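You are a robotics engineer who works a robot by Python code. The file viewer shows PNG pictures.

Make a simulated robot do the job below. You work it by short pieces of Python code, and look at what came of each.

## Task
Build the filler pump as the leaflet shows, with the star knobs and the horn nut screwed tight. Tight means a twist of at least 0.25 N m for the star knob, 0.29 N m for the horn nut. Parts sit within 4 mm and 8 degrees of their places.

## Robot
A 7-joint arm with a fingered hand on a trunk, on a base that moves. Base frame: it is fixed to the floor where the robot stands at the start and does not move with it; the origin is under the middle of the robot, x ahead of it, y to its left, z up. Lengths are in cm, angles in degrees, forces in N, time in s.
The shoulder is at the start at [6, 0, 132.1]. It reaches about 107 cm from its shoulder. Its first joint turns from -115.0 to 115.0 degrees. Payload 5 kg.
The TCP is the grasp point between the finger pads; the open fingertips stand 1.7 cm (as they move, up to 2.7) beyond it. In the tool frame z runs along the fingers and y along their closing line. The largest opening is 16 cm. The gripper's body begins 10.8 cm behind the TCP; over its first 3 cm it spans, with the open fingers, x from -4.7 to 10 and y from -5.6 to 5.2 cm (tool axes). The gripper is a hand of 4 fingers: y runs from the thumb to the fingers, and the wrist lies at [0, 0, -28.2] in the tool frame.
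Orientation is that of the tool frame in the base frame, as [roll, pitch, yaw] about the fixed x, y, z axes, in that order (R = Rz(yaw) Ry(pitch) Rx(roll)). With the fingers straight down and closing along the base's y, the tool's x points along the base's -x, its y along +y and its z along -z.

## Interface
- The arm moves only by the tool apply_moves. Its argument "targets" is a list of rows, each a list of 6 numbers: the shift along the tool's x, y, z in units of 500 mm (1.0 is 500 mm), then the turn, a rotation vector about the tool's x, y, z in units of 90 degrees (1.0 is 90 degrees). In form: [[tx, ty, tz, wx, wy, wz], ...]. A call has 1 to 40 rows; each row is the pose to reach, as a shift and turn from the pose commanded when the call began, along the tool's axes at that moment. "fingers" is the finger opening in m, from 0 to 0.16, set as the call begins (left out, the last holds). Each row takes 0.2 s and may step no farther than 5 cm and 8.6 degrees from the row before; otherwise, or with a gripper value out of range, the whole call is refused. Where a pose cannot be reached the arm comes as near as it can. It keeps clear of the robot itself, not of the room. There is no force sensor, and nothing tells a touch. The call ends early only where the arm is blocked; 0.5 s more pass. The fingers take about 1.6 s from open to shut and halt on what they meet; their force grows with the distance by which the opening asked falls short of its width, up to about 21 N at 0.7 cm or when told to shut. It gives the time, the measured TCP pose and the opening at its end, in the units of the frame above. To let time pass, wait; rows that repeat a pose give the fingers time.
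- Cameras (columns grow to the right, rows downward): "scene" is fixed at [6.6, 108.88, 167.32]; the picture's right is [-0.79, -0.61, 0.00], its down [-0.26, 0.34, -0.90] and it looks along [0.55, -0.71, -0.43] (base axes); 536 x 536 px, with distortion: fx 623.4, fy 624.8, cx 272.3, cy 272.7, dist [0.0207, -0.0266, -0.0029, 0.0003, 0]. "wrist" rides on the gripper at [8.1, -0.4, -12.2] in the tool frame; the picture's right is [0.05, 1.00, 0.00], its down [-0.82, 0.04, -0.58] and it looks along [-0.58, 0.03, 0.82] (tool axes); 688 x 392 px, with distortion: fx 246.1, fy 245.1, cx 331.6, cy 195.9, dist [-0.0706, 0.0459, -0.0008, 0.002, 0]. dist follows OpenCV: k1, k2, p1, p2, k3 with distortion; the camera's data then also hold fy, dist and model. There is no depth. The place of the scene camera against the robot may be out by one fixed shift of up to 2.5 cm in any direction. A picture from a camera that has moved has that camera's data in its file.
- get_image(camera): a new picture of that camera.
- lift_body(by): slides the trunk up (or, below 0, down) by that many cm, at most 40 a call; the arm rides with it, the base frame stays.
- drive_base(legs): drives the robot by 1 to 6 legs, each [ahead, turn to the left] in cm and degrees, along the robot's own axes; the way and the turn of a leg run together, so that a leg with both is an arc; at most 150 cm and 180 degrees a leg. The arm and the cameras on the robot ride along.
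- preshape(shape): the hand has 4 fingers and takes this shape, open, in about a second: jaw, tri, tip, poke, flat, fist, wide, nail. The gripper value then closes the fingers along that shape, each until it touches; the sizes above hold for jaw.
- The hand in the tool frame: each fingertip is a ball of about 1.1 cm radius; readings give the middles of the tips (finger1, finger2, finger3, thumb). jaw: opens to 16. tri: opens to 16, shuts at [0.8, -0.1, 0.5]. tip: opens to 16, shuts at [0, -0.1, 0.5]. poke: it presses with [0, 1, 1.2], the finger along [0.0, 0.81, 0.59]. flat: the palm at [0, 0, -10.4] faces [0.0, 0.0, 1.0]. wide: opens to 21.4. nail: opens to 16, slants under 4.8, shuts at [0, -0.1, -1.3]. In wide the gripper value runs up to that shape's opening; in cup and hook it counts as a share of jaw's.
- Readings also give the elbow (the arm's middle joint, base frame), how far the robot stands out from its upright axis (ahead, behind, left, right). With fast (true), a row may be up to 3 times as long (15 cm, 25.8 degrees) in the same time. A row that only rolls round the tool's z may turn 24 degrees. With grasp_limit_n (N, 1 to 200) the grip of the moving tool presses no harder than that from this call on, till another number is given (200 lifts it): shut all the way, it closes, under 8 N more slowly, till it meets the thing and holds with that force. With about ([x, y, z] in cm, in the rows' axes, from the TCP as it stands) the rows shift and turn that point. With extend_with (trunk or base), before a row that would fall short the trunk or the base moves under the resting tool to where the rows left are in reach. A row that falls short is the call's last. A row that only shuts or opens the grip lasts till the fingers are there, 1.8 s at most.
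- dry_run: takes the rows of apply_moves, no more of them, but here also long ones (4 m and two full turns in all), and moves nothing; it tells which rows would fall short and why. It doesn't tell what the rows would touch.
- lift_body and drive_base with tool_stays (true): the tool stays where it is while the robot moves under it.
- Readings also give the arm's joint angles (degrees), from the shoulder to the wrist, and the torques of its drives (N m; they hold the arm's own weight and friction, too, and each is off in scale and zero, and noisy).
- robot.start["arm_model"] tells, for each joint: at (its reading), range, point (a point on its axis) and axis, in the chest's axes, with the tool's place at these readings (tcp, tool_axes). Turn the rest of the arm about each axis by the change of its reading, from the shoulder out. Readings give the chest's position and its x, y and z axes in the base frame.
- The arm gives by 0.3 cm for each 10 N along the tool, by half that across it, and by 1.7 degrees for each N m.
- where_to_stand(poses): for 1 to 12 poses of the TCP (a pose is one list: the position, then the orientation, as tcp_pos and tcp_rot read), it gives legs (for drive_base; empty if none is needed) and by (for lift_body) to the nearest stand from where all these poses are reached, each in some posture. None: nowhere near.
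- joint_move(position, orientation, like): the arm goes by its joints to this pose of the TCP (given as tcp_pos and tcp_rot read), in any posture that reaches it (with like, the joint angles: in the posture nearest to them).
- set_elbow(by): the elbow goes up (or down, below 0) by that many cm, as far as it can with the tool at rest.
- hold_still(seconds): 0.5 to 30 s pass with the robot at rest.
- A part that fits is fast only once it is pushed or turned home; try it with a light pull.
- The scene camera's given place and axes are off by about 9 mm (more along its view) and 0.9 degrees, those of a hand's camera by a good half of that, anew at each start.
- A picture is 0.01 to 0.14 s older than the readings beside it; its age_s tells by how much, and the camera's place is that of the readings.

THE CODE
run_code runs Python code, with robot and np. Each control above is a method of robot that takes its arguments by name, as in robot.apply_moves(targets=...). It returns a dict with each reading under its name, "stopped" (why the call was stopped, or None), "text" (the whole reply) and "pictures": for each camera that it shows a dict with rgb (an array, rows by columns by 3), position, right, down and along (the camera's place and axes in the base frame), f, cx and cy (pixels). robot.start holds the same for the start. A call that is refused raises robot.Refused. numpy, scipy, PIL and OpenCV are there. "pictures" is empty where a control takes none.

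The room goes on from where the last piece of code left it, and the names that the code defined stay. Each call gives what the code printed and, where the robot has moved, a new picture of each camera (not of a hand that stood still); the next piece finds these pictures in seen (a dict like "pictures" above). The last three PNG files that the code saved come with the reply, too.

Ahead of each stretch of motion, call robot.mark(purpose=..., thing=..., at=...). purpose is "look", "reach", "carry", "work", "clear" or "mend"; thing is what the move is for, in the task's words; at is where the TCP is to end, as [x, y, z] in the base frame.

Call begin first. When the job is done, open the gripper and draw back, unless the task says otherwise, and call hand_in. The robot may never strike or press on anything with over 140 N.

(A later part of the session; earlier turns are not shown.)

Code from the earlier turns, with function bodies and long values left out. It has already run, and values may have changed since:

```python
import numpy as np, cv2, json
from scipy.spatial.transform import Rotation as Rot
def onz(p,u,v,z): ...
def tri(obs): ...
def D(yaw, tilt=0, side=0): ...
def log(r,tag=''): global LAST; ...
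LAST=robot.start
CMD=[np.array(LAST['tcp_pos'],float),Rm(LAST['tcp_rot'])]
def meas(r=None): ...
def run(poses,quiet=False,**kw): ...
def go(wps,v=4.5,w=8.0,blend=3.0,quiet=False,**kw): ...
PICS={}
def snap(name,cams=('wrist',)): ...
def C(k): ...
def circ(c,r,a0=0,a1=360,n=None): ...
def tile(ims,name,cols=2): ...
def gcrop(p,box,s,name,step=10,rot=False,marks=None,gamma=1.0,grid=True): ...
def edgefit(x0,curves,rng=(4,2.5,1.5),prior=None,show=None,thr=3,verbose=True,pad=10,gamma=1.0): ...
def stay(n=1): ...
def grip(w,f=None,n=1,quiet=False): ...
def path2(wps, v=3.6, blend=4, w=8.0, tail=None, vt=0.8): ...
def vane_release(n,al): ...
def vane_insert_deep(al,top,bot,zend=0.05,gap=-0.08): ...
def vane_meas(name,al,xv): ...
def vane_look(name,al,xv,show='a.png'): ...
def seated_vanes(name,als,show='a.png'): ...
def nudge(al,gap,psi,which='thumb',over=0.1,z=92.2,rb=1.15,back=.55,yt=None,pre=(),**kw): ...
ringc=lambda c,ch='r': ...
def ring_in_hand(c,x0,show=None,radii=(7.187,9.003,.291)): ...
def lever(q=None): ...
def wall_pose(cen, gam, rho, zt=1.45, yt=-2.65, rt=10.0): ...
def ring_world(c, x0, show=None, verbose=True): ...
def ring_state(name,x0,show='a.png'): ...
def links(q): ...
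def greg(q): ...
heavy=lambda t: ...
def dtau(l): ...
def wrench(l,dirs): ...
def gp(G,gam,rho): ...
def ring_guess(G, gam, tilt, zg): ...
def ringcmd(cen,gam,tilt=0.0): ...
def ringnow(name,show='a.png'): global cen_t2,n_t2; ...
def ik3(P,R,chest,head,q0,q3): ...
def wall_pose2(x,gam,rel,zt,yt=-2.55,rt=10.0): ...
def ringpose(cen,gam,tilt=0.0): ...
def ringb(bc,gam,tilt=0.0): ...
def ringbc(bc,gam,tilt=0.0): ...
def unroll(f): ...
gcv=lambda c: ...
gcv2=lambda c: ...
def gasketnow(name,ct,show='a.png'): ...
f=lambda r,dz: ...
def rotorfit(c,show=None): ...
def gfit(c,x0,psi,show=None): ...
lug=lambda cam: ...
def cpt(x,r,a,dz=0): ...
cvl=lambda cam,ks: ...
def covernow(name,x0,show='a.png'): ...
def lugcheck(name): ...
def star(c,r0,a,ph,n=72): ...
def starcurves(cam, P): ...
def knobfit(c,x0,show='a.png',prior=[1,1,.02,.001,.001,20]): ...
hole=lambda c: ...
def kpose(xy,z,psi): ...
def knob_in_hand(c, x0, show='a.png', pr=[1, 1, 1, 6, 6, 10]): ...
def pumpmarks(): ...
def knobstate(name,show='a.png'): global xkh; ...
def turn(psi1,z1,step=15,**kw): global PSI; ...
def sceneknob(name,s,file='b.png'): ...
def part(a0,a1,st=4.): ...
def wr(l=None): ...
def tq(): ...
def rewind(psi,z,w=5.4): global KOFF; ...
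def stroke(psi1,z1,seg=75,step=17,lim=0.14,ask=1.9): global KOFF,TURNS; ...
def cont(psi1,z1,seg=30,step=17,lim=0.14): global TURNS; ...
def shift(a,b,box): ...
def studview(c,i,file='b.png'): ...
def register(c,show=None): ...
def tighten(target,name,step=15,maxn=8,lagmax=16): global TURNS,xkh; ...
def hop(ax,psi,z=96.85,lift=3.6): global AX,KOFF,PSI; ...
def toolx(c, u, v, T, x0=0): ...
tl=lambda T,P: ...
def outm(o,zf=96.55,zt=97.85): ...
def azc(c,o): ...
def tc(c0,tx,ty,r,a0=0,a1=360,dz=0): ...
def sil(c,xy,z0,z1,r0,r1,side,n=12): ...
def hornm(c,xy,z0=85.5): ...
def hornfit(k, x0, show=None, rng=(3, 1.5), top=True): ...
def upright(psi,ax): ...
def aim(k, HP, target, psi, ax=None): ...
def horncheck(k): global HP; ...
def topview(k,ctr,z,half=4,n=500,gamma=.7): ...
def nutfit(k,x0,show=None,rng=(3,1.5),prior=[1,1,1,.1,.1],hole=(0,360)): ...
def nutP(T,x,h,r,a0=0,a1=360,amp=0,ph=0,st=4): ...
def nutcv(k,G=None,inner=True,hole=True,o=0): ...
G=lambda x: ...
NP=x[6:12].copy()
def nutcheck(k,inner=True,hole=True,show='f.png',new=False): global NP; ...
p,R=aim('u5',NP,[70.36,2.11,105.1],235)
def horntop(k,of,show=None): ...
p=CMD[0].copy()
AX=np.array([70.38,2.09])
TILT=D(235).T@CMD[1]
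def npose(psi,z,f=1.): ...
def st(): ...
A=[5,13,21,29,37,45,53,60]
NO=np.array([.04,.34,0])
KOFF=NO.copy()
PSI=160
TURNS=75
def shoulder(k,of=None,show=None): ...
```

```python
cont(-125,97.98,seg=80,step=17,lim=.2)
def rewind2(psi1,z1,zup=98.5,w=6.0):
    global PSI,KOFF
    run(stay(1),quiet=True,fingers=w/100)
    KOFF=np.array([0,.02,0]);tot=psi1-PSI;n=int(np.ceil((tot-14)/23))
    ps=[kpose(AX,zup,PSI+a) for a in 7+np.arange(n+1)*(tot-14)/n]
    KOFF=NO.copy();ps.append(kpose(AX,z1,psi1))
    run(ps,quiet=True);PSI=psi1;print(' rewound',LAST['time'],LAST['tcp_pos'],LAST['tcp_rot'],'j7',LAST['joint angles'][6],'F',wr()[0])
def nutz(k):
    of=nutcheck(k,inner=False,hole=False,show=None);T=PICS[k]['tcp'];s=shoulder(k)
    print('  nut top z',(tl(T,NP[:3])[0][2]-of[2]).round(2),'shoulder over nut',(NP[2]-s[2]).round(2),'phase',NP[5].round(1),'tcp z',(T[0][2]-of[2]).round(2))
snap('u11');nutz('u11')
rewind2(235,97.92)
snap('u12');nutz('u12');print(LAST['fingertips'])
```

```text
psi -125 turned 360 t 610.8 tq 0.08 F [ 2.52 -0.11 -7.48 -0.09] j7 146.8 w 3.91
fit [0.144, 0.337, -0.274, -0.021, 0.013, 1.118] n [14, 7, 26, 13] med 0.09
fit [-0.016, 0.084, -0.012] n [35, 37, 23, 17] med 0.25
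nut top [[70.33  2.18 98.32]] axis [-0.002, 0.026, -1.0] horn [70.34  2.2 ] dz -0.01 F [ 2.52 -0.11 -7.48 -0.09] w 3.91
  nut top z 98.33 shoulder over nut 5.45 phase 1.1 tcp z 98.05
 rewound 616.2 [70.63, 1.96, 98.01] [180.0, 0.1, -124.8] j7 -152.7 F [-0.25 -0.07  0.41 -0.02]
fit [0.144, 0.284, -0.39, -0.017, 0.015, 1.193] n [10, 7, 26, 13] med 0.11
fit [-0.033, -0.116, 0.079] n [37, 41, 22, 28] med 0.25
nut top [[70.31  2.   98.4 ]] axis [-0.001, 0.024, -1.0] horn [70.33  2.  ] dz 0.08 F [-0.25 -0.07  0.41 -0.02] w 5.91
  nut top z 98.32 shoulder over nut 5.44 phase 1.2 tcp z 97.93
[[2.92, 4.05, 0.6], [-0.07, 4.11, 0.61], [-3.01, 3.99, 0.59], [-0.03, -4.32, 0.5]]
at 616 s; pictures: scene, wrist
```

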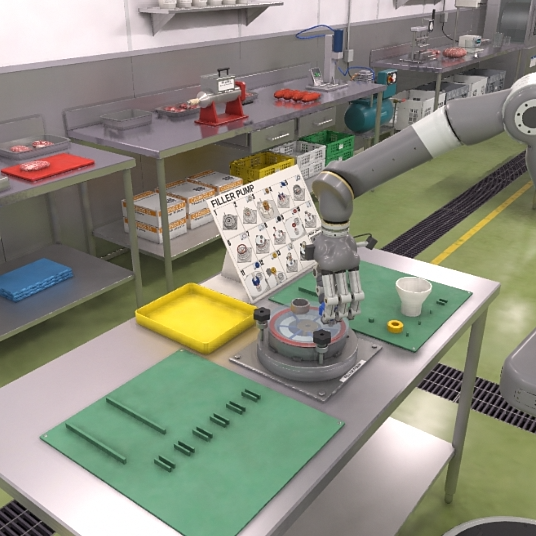

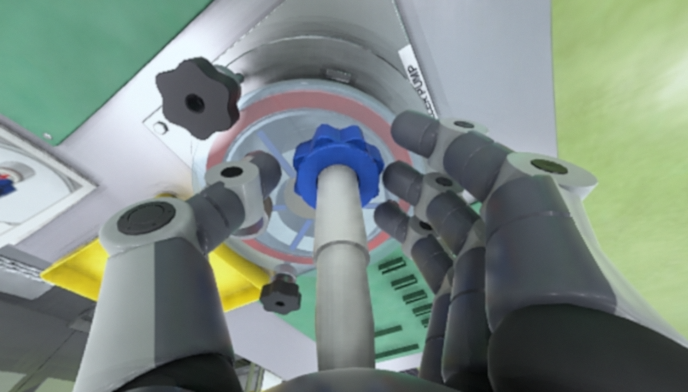

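```python
def stroke2(psi1,z1,seg=120,lim=.2,ask=3.5):
    run(stay(1),quiet=True,fingers=ask/100,grasp_limit_n=200)
    return cont(psi1,z1,seg=seg,step=18,lim=lim)
stroke2(-125,97.69)
snap('u13');nutz('u13');print(LAST['fingertips'])
```

```text
psi 115 turned 480 t 619.5 tq 0.03 F [-0.57  0.7  -1.11 -0.03] j7 -42.2 w 4.03
 psi -5 turned 600 t 621.5 tq 0.03 F [-3.34 -1.32  4.64 -0.02] j7 57.2 w 3.93
 psi -125 turned 720 t 623.5 tq 0.01 F [-0.76  1.53 -7.65 -0.03] j7 147.4 w 3.93
fit [0.167, 0.316, -0.226, -0.024, 0.022, 1.727] n [12, 7, 25, 13] med 0.09
fit [-0.019, -0.039, 0.109] n [34, 37, 25, 18] med 0.29
nut top [[70.34  2.06 98.15]] axis [-0.003, 0.029, -1.0] horn [70.34  2.08] dz 0.11 F [-0.76  1.53 -7.65 -0.03] w 3.93
  nut top z 98.04 shoulder over nut 5.69 phase 1.7 tcp z 97.81
[[3.01, 2.34, 0.48], [0.08, 3.64, 0.68], [-3.05, 2.42, 0.41], [0.03, -3.3, 0.42]]
at 624 s; pictures: scene, wrist
```

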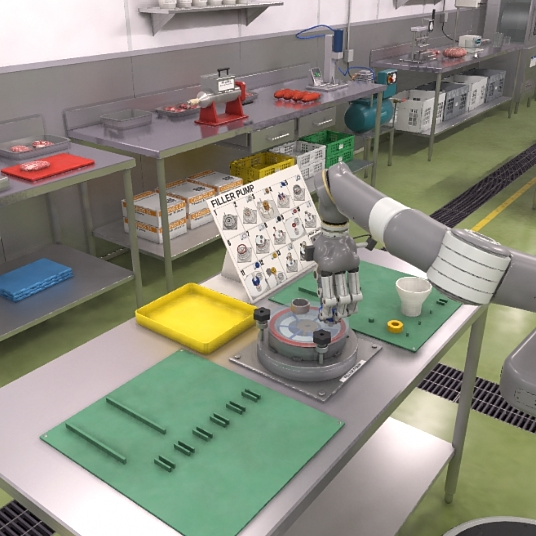

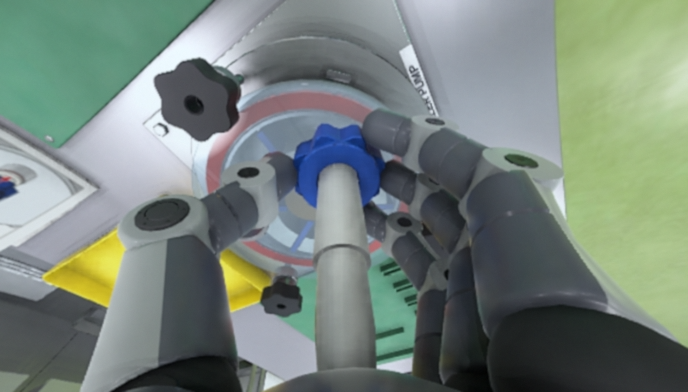

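```python
rewind2(235,97.80,98.4)
hit=stroke2(-125,97.60,seg=90)
snap('u14');nutz('u14');print(LAST['fingertips'],hit)
```

```text
rewound 629.1 [70.63, 2.05, 97.91] [179.9, 0.0, -124.5] j7 -152.8 F [-0.13 -0.21 -0.08 -0.05]
 psi 145 turned 810 t 632.0 tq 0.03 F [ 1.62  0.06 -0.53 -0.03] j7 -68.9 w 4.04
 psi 55 turned 900 t 633.8 tq 0.03 F [-0.16 -3.4   2.74 -0.03] j7 10.6 w 4.04
 psi -35 turned 990 t 635.7 tq 0.05 F [-4.95  0.39  4.15 -0.06] j7 80.5 w 3.96
 psi -125 turned 1080 t 637.6 tq 0.07 F [ 0.47  1.27 -6.18 -0.08] j7 147.1 w 3.92
fit [0.094, 0.32, -0.123, -0.02, 0.021, 2.174] n [13, 7, 25, 13] med 0.13
fit [-0.034, -0.011, 0.062] n [34, 36, 24, 15] med 0.3
nut top [[70.31  2.08 97.8 ]] axis [-0.006, 0.031, -1.0] horn [70.33  2.11] dz 0.06 F [ 0.47  1.27 -6.18 -0.08] w 3.92
  nut top z 97.74 shoulder over nut 6.08 phase 2.2 tcp z 97.62
[[3.09, 2.57, 0.5], [-0.04, 3.65, 0.67], [-3.07, 2.44, 0.36], [0.06, -3.31, 0.39]] False
at 638 s; pictures: scene, wrist
```

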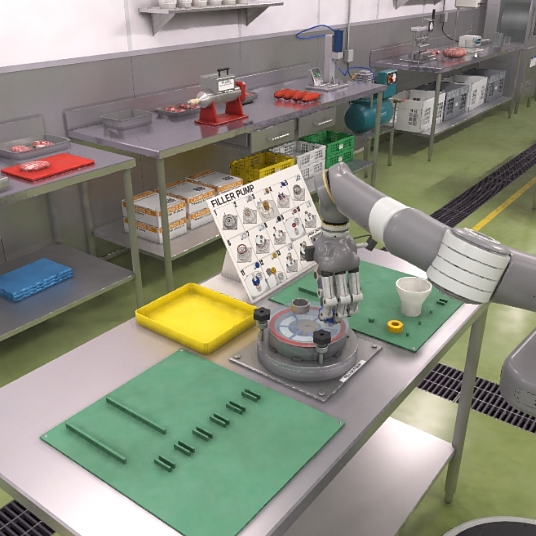

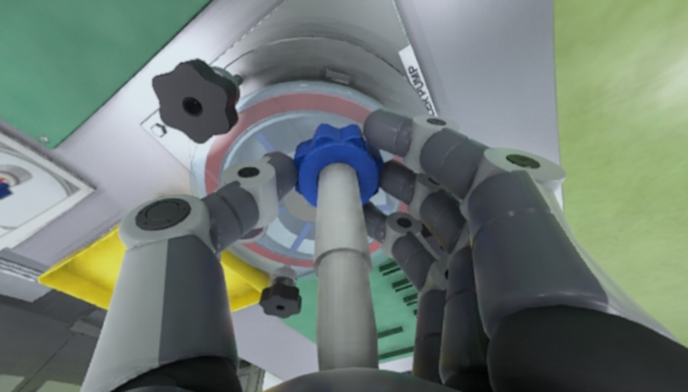

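```python
rewind2(235,97.72,98.3)
hit=stroke2(115,97.66,seg=120,lim=.14)
if not hit: hit=cont(-125,97.54,seg=48,step=17,lim=.14)
snap('u15');nutz('u15');print(LAST['fingertips'],hit)
```

```text
rewound 642.8 [70.7, 1.92, 97.8] [179.8, 0.2, -124.9] j7 -152.0 F [ 0.15 -0.21  0.25 -0.01]
 psi 115 turned 1200 t 646.2 tq 0.29 F [ 1.79  0.15 -6.75 -0.29] j7 -41.8 w 4.03
fit [-0.052, 0.414, 0.236, -0.018, -0.002, -5.941] n [13, 7, 26, 12] med 0.15
fit [-0.02, 0.003, 0.039] n [30, 20, 37, 34] med 0.42
nut top [[70.31  2.17 97.73]] axis [0.005, -0.011, -1.0] horn [70.34  2.12] dz 0.04 F [ 1.79  0.15 -6.75 -0.29] w 4.03
  nut top z 97.7 shoulder over nut 6.29 phase -5.9 tcp z 97.93
[[3.05, 2.29, 0.39], [-0.03, 3.81, 0.73], [-2.99, 2.47, 0.52], [-0.05, -3.13, 0.29]] True
at 646 s; pictures: scene, wrist
```

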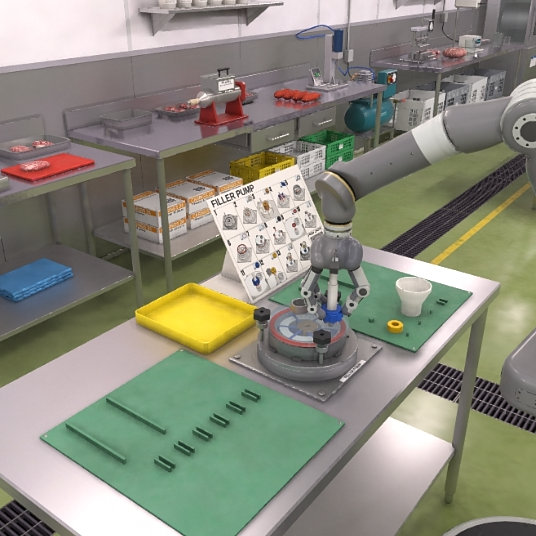

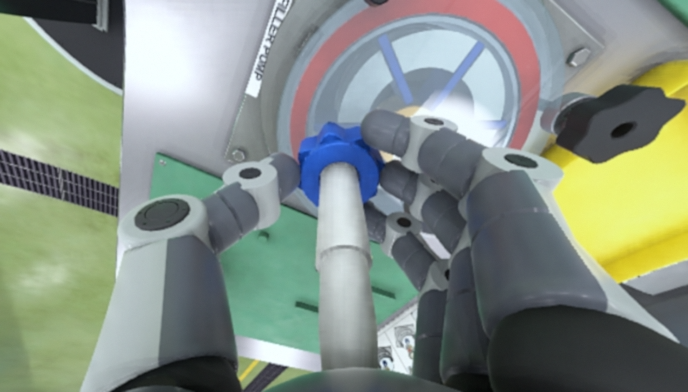

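```python
run(stay(1),quiet=True,fingers=0.056)
KOFF=np.array([0.02,.33,0]);PSI=109.
run([kpose(AX,97.5,PSI)]);print(wr()[0])
NP[2]=-.1;snap('u16');nutz('u16')
gcrop(PICS['u16'],(250,100,430,240),6,'g.png',gamma=.7)
```

```text
t 648.1 tcp [70.13  2.11 97.61] rot [179.9  -0.1 109. ] err [0.06 0.15 0.11] [ 0.13 -0.06 -0.  ] w 5.58 stop None
   q [-54.  24. -41. 106.   1.  67. -37.] tq [  0.46 -22.4   -3.67 -11.94  -0.42   0.11   0.03] chest [14.9, -11.6, 110.07]
[-0.75 -0.22  0.9  -0.04]
fit [-0.021, 0.271, -0.121, -0.016, -0.006, 0.584] n [10, 7, 26, 13] med 0.09
fit [0.043, 0.005, 0.059] n [29, 20, 37, 35] med 0.46
nut top [[70.39  2.18 97.73]] axis [0.001, -0.015, -1.0] horn [70.4   2.13] dz 0.06 F [-0.75 -0.22  0.9  -0.04] w 5.58
  nut top z 97.67 shoulder over nut 6.3 phase 0.6 tcp z 97.55
at 648 s; pictures: scene, wrist, g.png
```

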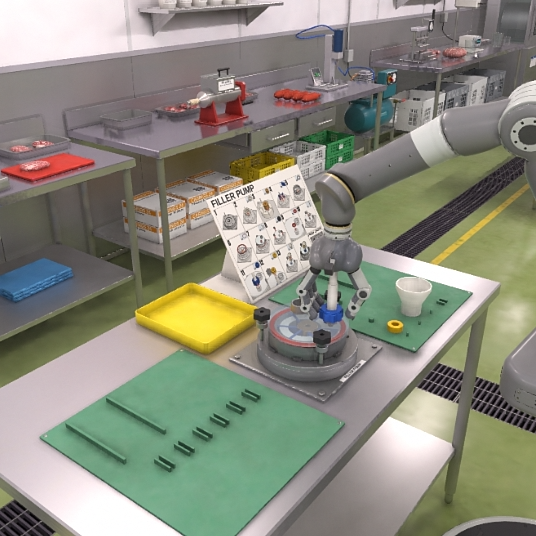

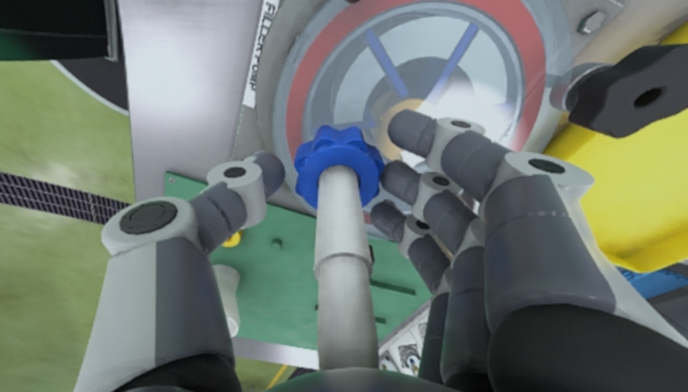

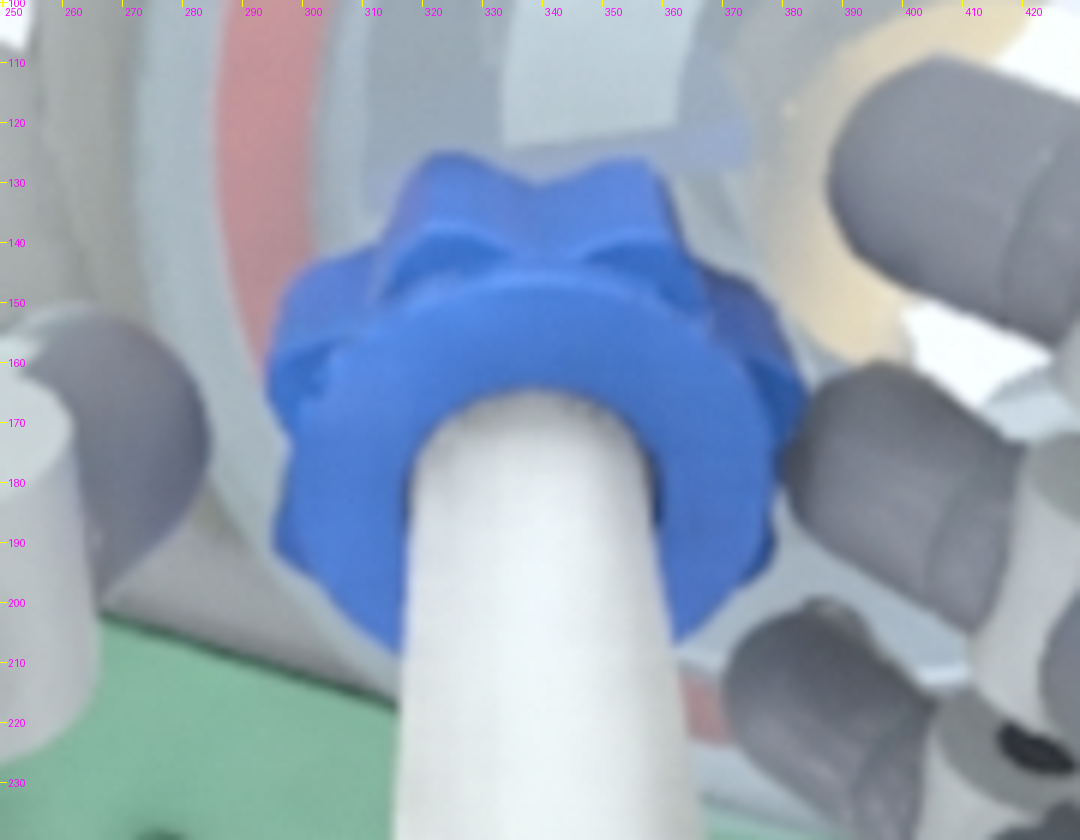

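```python
run([kpose(AX,97.3,PSI)],quiet=True);print(LAST['tcp_pos'],wr()[0])
run(stay(1),quiet=True,fingers=0.026,grasp_limit_n=200);st();print(LAST['fingertips'])
snap('u17');nutz('u17')
for i in range(2):
    TURNS+=8;turn(PSI-8,97.3,quiet=True);st()
    snap('u18');nutz('u18')
    if tq()>.45: break
```

```text
[69.95, 1.98, 97.32] [-0.83 -0.3  -1.02  0.01]
 psi 109 turned 1200 t 650.1 z 97.27 cmd 97.3 tq -0.03 F [2.7  1.33 1.48 0.03] j7 -36.9 w 4.06
[[3.03, 2.46, 0.44], [0.04, 3.88, 0.59], [-3.03, 2.46, 0.38], [0.04, -3.05, 0.32]]
fit [-0.001, 0.543, -0.385, -0.017, -0.005, 0.491] n [15, 7, 25, 13] med 0.11
fit [0.019, 0.049, -0.014] n [27, 18, 38, 29] med 0.49
nut top [[70.37  2.22 97.66]] axis [0.003, -0.015, -1.0] horn [70.38  2.17] dz -0.01 F [2.7  1.33 1.48 0.03] w 4.06
  nut top z 97.67 shoulder over nut 6.26 phase 0.5 tcp z 97.28
 psi 101 turned 1208 t 650.7 z 97.29 cmd 97.3 tq 0.56 F [ 2.21  1.63  1.64 -0.56] j7 -30.3 w 4.02
fit [0.061, 0.536, -0.458, -0.012, 0.01, 6.984] n [13, 7, 23, 13] med 0.12
fit [0.038, 0.042, 0.021] n [25, 18, 28, 35] med 0.48
nut top [[70.36  2.21 97.75]] axis [0.013, -0.013, -1.0] horn [70.4   2.16] dz 0.02 F [ 2.21  1.63  1.64 -0.56] w 4.02
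  nut top z 97.73 shoulder over nut 6.22 phase 7.0 tcp z 97.27
at 651 s; pictures: scene, wrist
```

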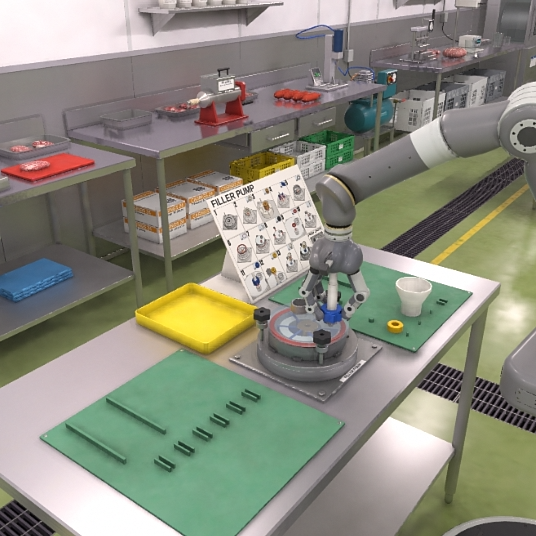

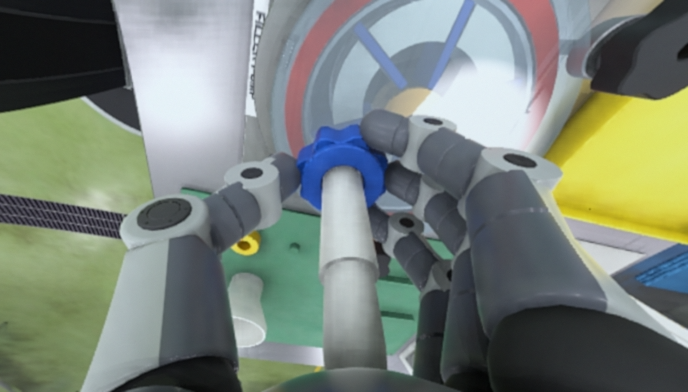

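```python
tile([gcrop(PICS['lA'],(450,40,600,160),5,None,rot=True,grid=False),gcrop(PICS['lB'],(150,35,330,145),4.5,None,rot=True,grid=False),gcrop(PICS['lA'],(220,50,460,155),4,None,rot=True,grid=False),gcrop(PICS['k1a'],(520,60,688,220),3.5,None,rot=True,grid=False)],'f.png',2)
YR=np.array([62.97,-16.77,87.04])
cv=[]
for k in ['u9','s10','s11','h10','s5']:
    cc=C(k);a=azc(cc,YR)
    cv+=[(cc,lambda x,a=a:circ(x[:3],x[3]),'r',-1),(cc,lambda x:circ(x[:3],x[4]),'r',1)]
YX=edgefit([*YR,1.85,.95],cv,rng=(4,3,1.5),show='g.png')
```

```text
fit [63.019, -16.837, 86.934, 1.917, 0.907] n [72, 72, 72, 72, 72, 72, 71, 72, 30, 24] med 0.26
at 651 s; pictures: f.png, g.png
```

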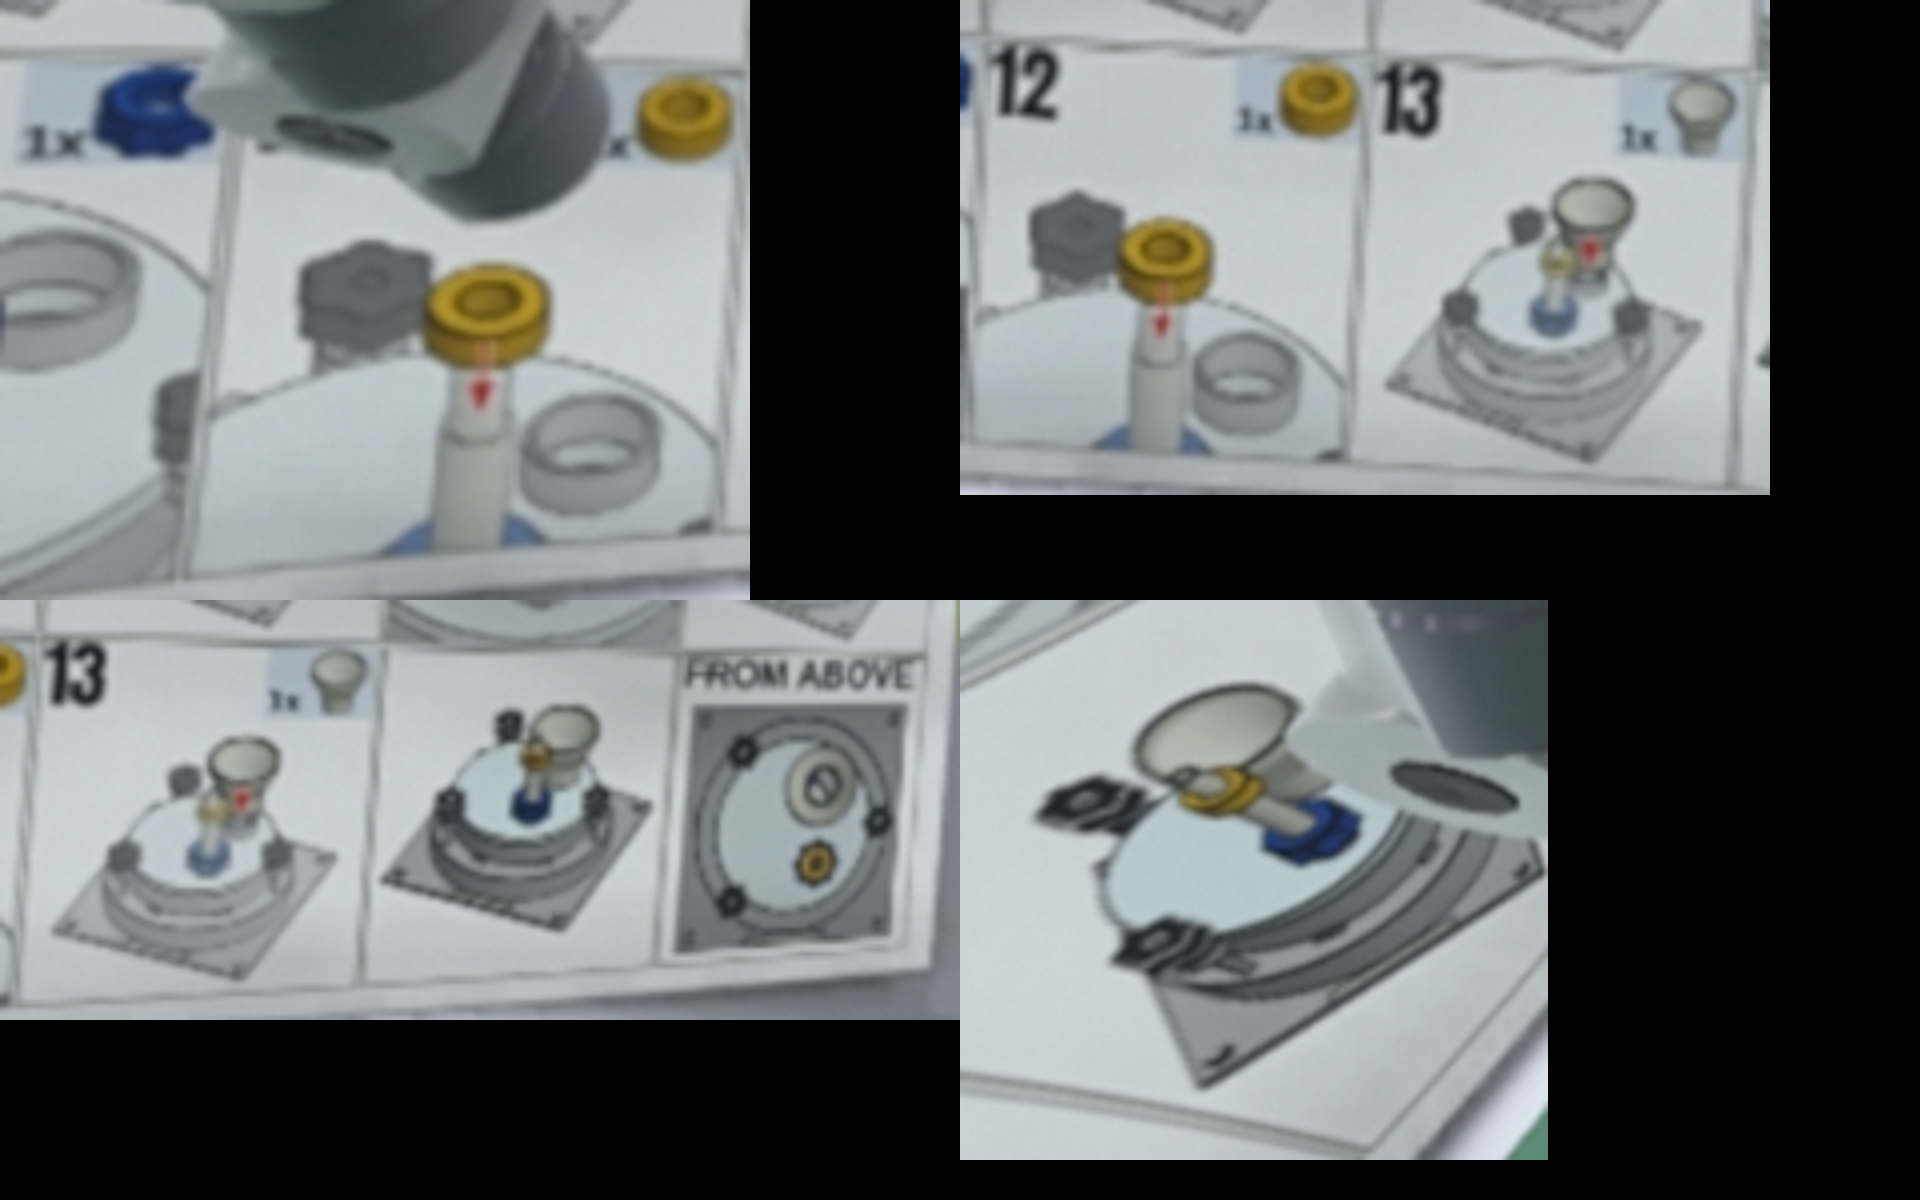

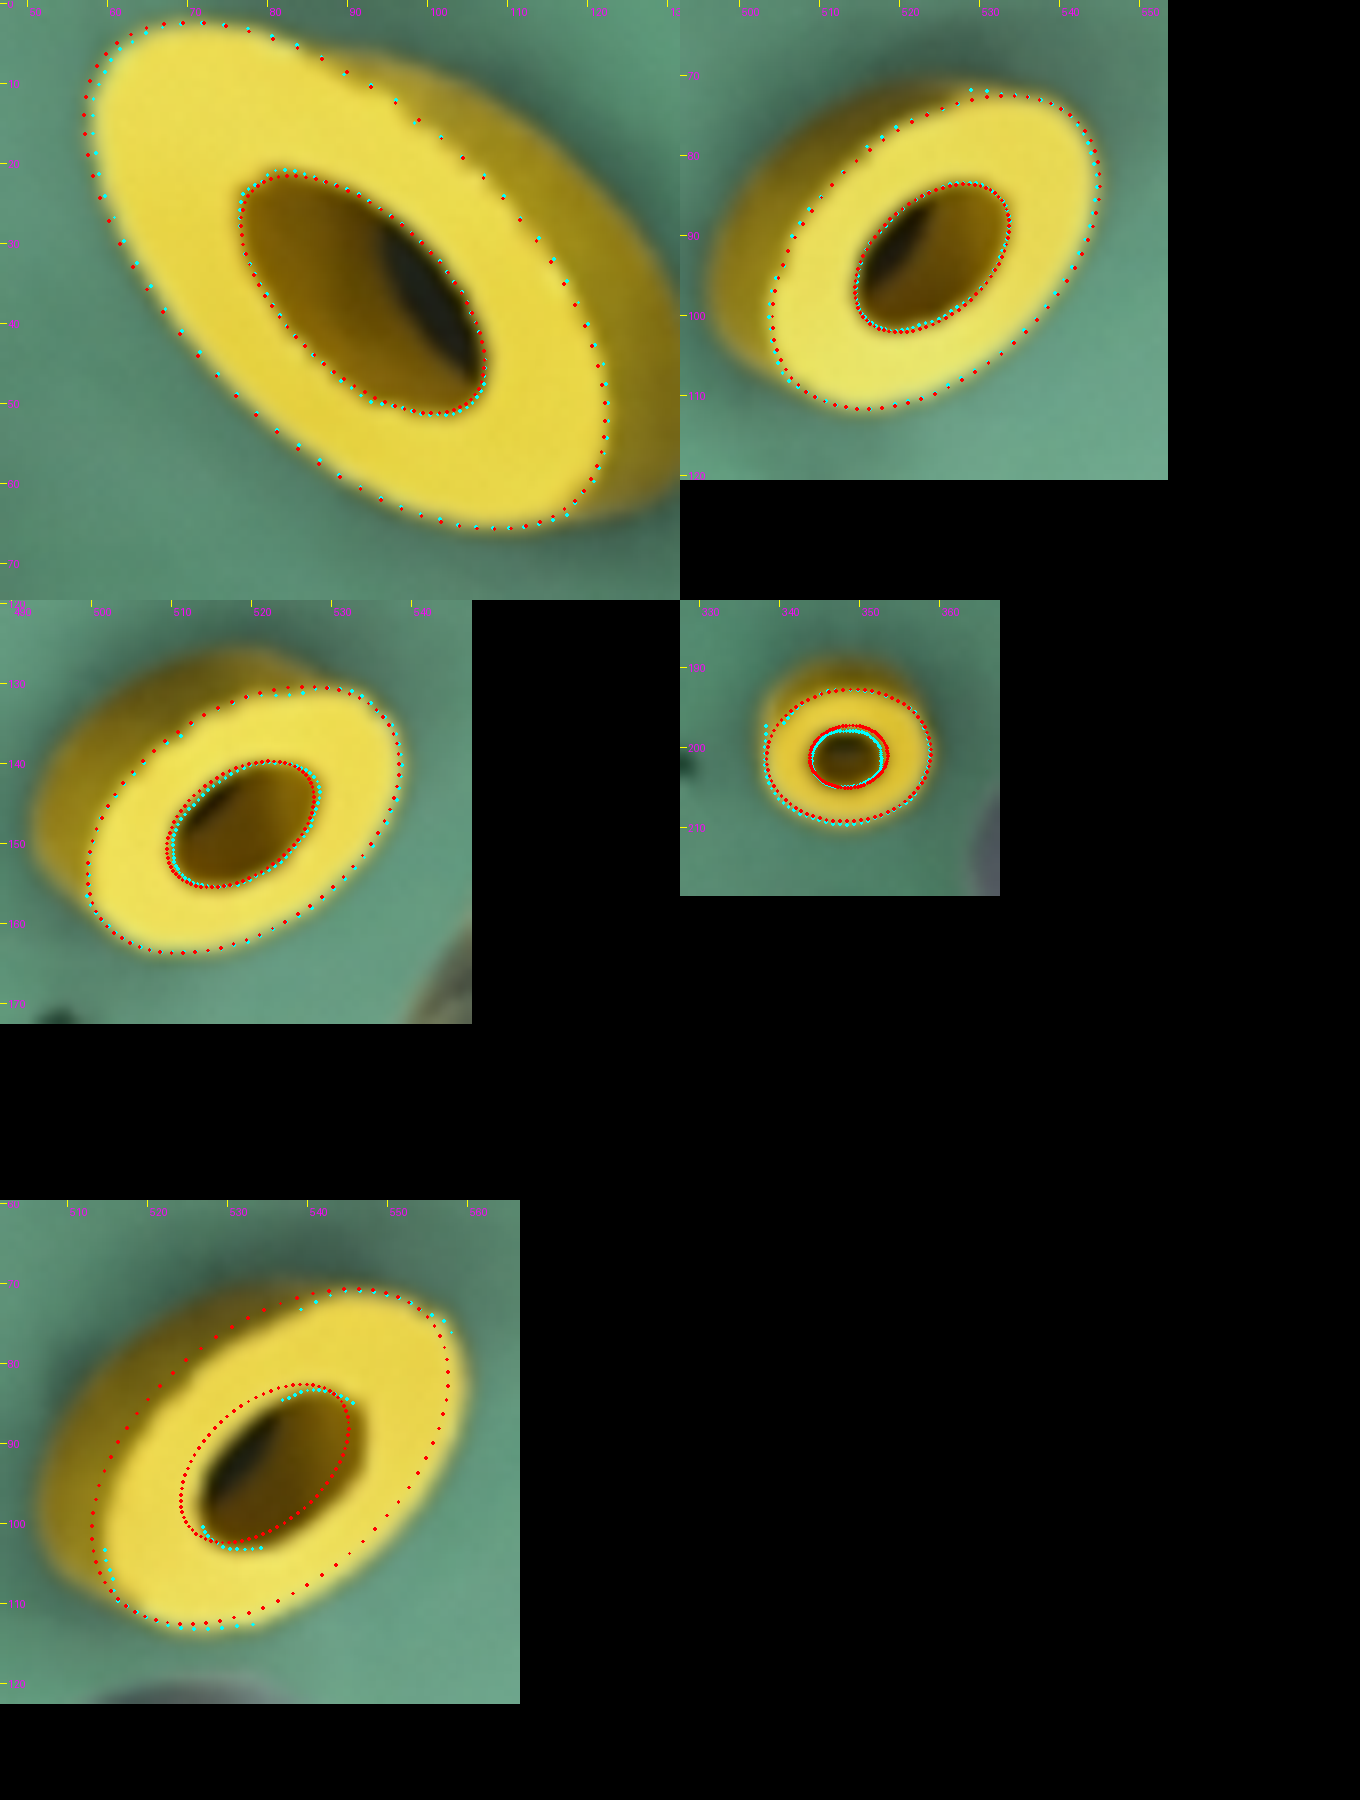

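```python
c=C('s10');print(onz(c,510,126,85.8),onz(c,580,97,85.8))
c=C('u9');print(onz(c,143,118,86.0));c2=C('h4');print(tri([(c,142,118),(c2,333,114)]))
gcrop(PICS['u9'],(100,90,190,150),8,'f.png')
tile([topview(k,[65,-18],85.5,half=10,gamma=1) for k in ['h10','s10','u9']],'g.png',3)
```

```text
[ 59.1  -15.92  85.8 ] [ 59.17 -22.81  85.8 ]
[ 69.59 -16.79  86.  ]
(array([ 69.64, -16.88,  85.95]), [0.05226216550062847, 0.052262165500640785])
at 651 s; pictures: f.png, g.png
```

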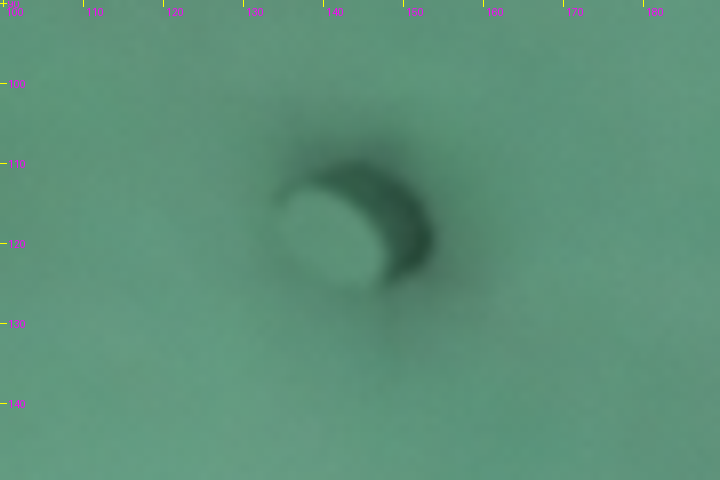

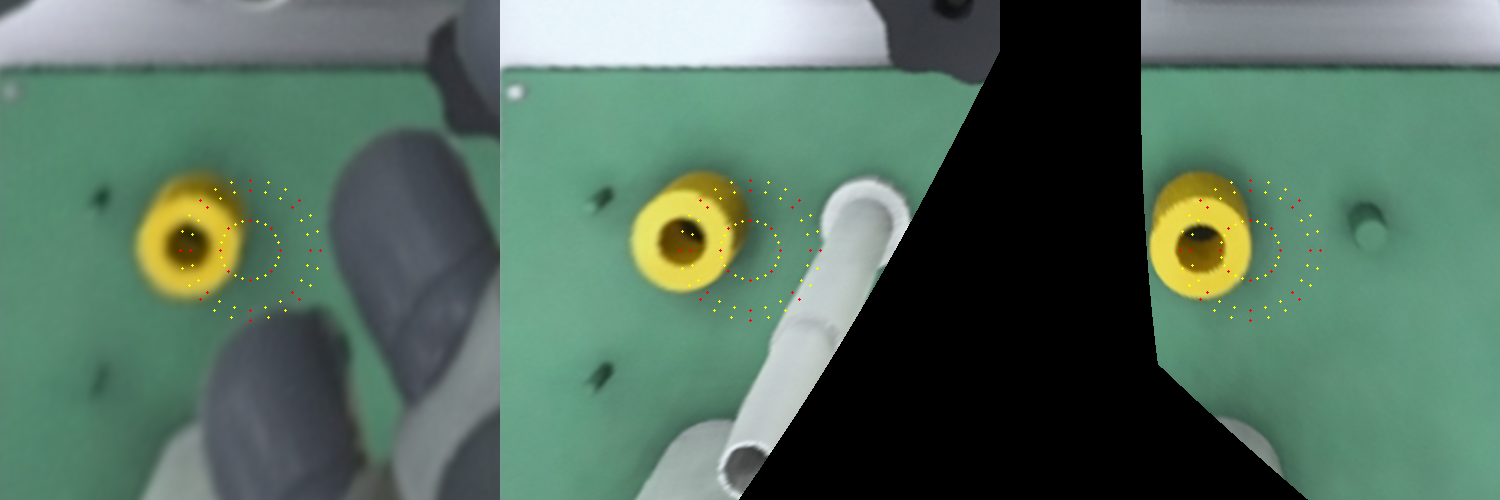

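```python
robot.mark(purpose='clear',thing='horn nut',at=[70.2,2.1,111.6])
run(stay(1),quiet=True,fingers=0.06)
snap('u19');NP[5]=7;nutz('u19')
R=D(101)
go([([70.2,2.0,111.8],R)],v=4.2,blend=3,quiet=True)
snap('u20',('wrist','scene'))
YR=YX[:3].copy()
robot.mark(purpose='reach',thing='yellow ring',at=[63.0,-16.8,85.7])
log(robot.preshape(shape='nail'))
run(path2([([66.5,-7,111.8],R),([*YR[:2],103],R),([*YR[:2],91.2],R),([*YR[:2],89.3],R)],v=4.0,blend=4,vt=1.0),fingers=0.047)
print(LAST['fingertips'])
snap('y1',('wrist','scene'));c=C('y1')
x=edgefit(YX,[(c,lambda x:circ(x[:3],x[3]),'r',-1),(c,lambda x:circ(x[:3],x[4]),'r',1)],prior=[1,1,.05,.05,.05],rng=(4,1.5),show='f.png')
gcrop(PICS['u20'],(280,60,390,180),7,'g.png')
```

```text
fit [-0.018, 0.411, -0.354, -0.017, -0.005, 8.428] n [12, 7, 26, 13] med 0.11
fit [0.05, 0.052, 0.084] n [25, 17, 29, 38] med 0.36
nut top [[70.42  2.22 97.7 ]] axis [0.0, -0.018, -1.0] horn [70.41  2.17] dz 0.08 F [-0.19 -0.07  0.15  0.  ] w 5.99
  nut top z 97.62 shoulder over nut 6.29 phase 8.4 tcp z 97.27
t 657.4 tcp [ 63.06 -16.81  89.46] rot [-180.    0.  101.] err [0.04 0.03 0.16] [-0.  0.  0.] w 4.77 stop None
   q [-38.  23. -45. 125.  12.  48. -52.] tq [  0.29 -19.03  -3.37  -9.56  -0.29  -0.2   -0.02] chest [14.9, -11.65, 110.09]
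[[3.07, 12.49, -1.47], [0.06, 3.51, -1.11], [-3.07, 12.2, -1.31], [0.02, -3.6, -1.32]]
fit [63.106, -16.793, 86.937, 1.93, 0.928] n [72, 72] med 0.2
at 657 s; pictures: scene, wrist, f.png, g.png
```

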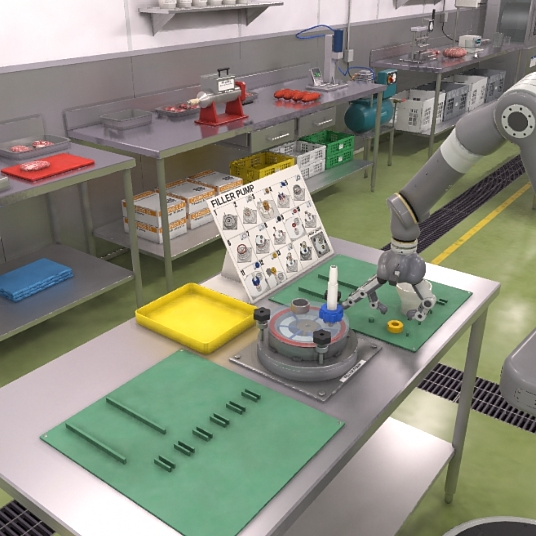

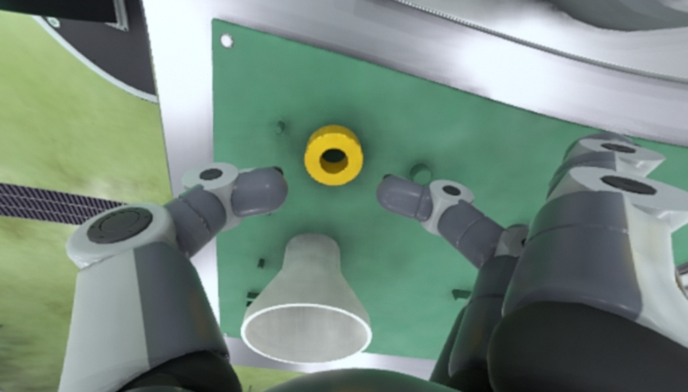

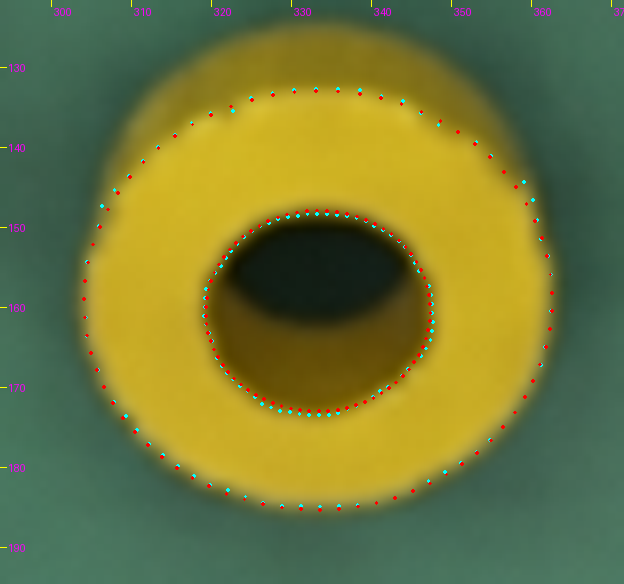

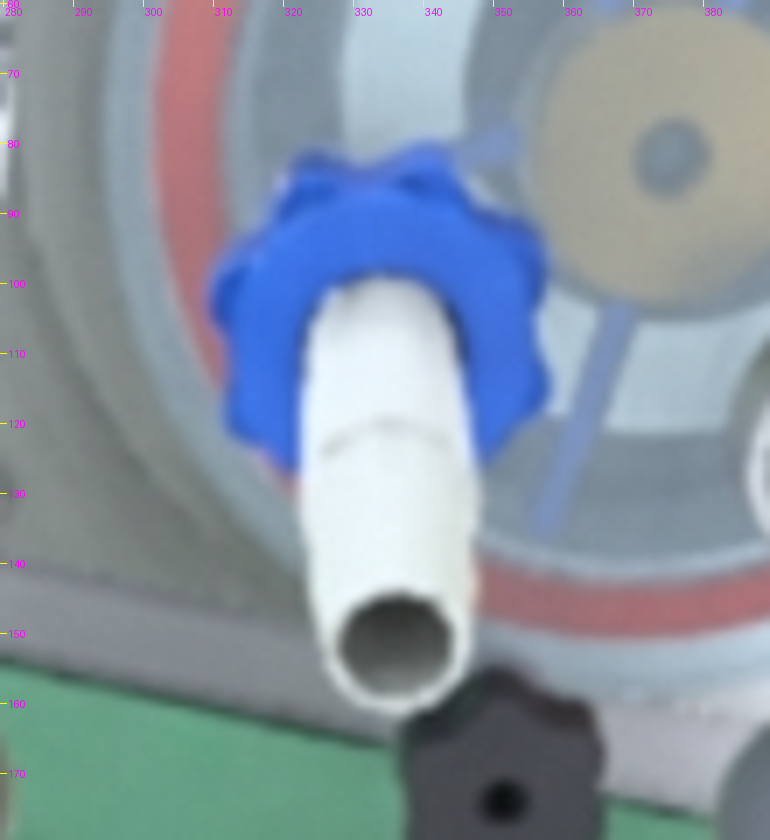

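```python
T=PICS['y1']['tcp']
tg=np.array([x[0],x[1],85.55])+(CMD[0]-T[0])*np.array([1,1,0])+R@np.array([0,.12,0])
run(path2([(tg+np.array([0,0,1.0]),R),(tg,R)],v=1.5,blend=1.2,vt=.5));print(LAST['fingertips'],wr()[0])
def ringfit(k,x0,show=None,rng=(3,1.5),prior=[1,1,.2,.1,.1],hole=True,H=1.4):
    c=C(k);T=PICS[k]['tcp']
    cv=[(c,lambda x:nutP(T,x,0,1.92,-60,60),'r',-1),(c,lambda x:nutP(T,x,0,1.92,135,225),'yel',-1),(c,lambda x:nutP(T,x,-H,1.90,-55,55),'yel',-1)]
    if hole: cv+=[(c,lambda x:nutP(T,x,0,.93,100,260),'r',1),(c,lambda x:nutP(T,x,0,.93,-80,80),'yel',1),(c,lambda x:nutP(T,x,-H,.93,145,215),'yel',1)]
    return edgefit(x0,cv,prior=prior,rng=rng,show=show)
snap('y2');YP=ringfit('y2',[0,-.1,-1.3,0,0],'f.png',rng=(5,3,1.5))
```

```text
t 658.9 tcp [ 63.13 -16.73  85.66] rot [-180.    0.  101.] err [-0.05  0.07  0.11] [-0.  0. -0.] w 4.78 stop None
   q [-34.  27. -41. 126.  18.  43. -54.] tq [  0.46 -20.94  -3.35  -8.6   -0.25  -0.16   0.  ] chest [14.91, -11.64, 110.09]
[[3.07, 12.49, -1.47], [0.06, 3.51, -1.11], [-3.03, 12.47, -1.46], [-0.01, -3.6, -1.43]] [-0.26  0.05  1.4  -0.01]
fit [0.161, -0.097, -1.657, 0.024, 0.001] n [29, 22, 27, 40, 0, 10] med 0.31
at 659 s; pictures: scene, wrist, f.png
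```

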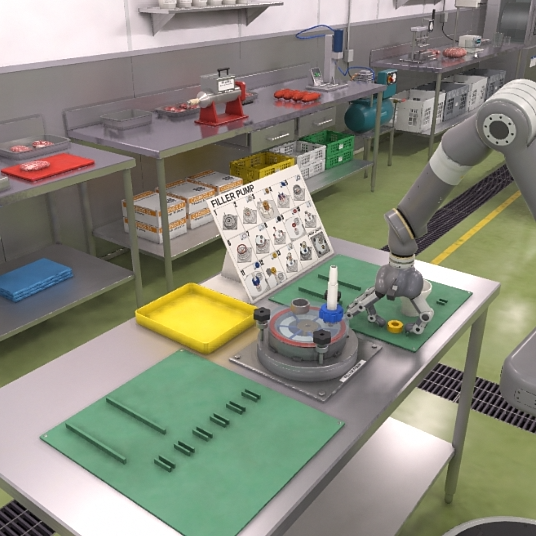

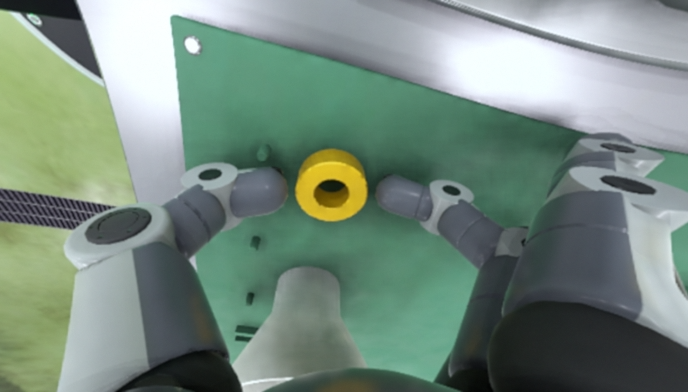

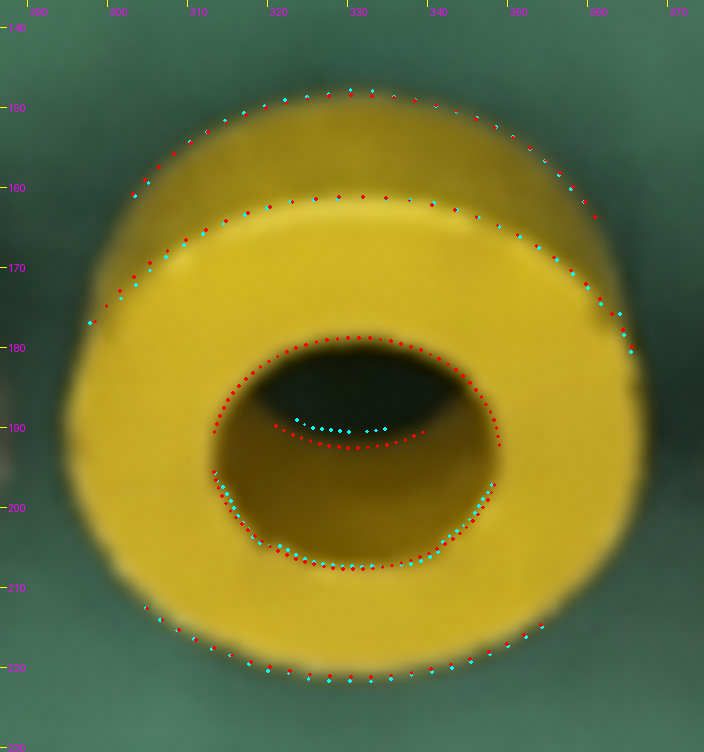

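```python
run([(CMD[0]-np.array([0,0,.12]),R)],quiet=True);print(LAST['tcp_pos'],wr()[0])
grip(0,6,n=2);print(wr()[0])
snap('y3');gcrop(PICS['y3'],(250,130,430,240),7,'f.png')
```

```text
[63.07, -16.71, 85.49] [-0.59 -0.46  1.78 -0.  ]
t 661.0 tcp [ 63.28 -16.65  85.79] rot [179.2   0.  101.1] err [0.1  0.15 0.36] [ 0.15 -0.79  0.1 ] w 3.24 stop None
   q [-34.  27. -41. 126.  19.  42. -54.] tq [  1.26 -17.88  -2.84  -5.69  -0.75   0.45  -0.05] chest [14.89, -11.64, 110.09]
   tips [[3.02, 11.33, -0.6], [0.06, 2.6, -1.18], [-2.96, 11.45, -0.62], [0.06, -2.99, -1.42]]
[-3.89 -0.71 -3.26  0.04]
at 661 s; pictures: scene, wrist, f.png
```

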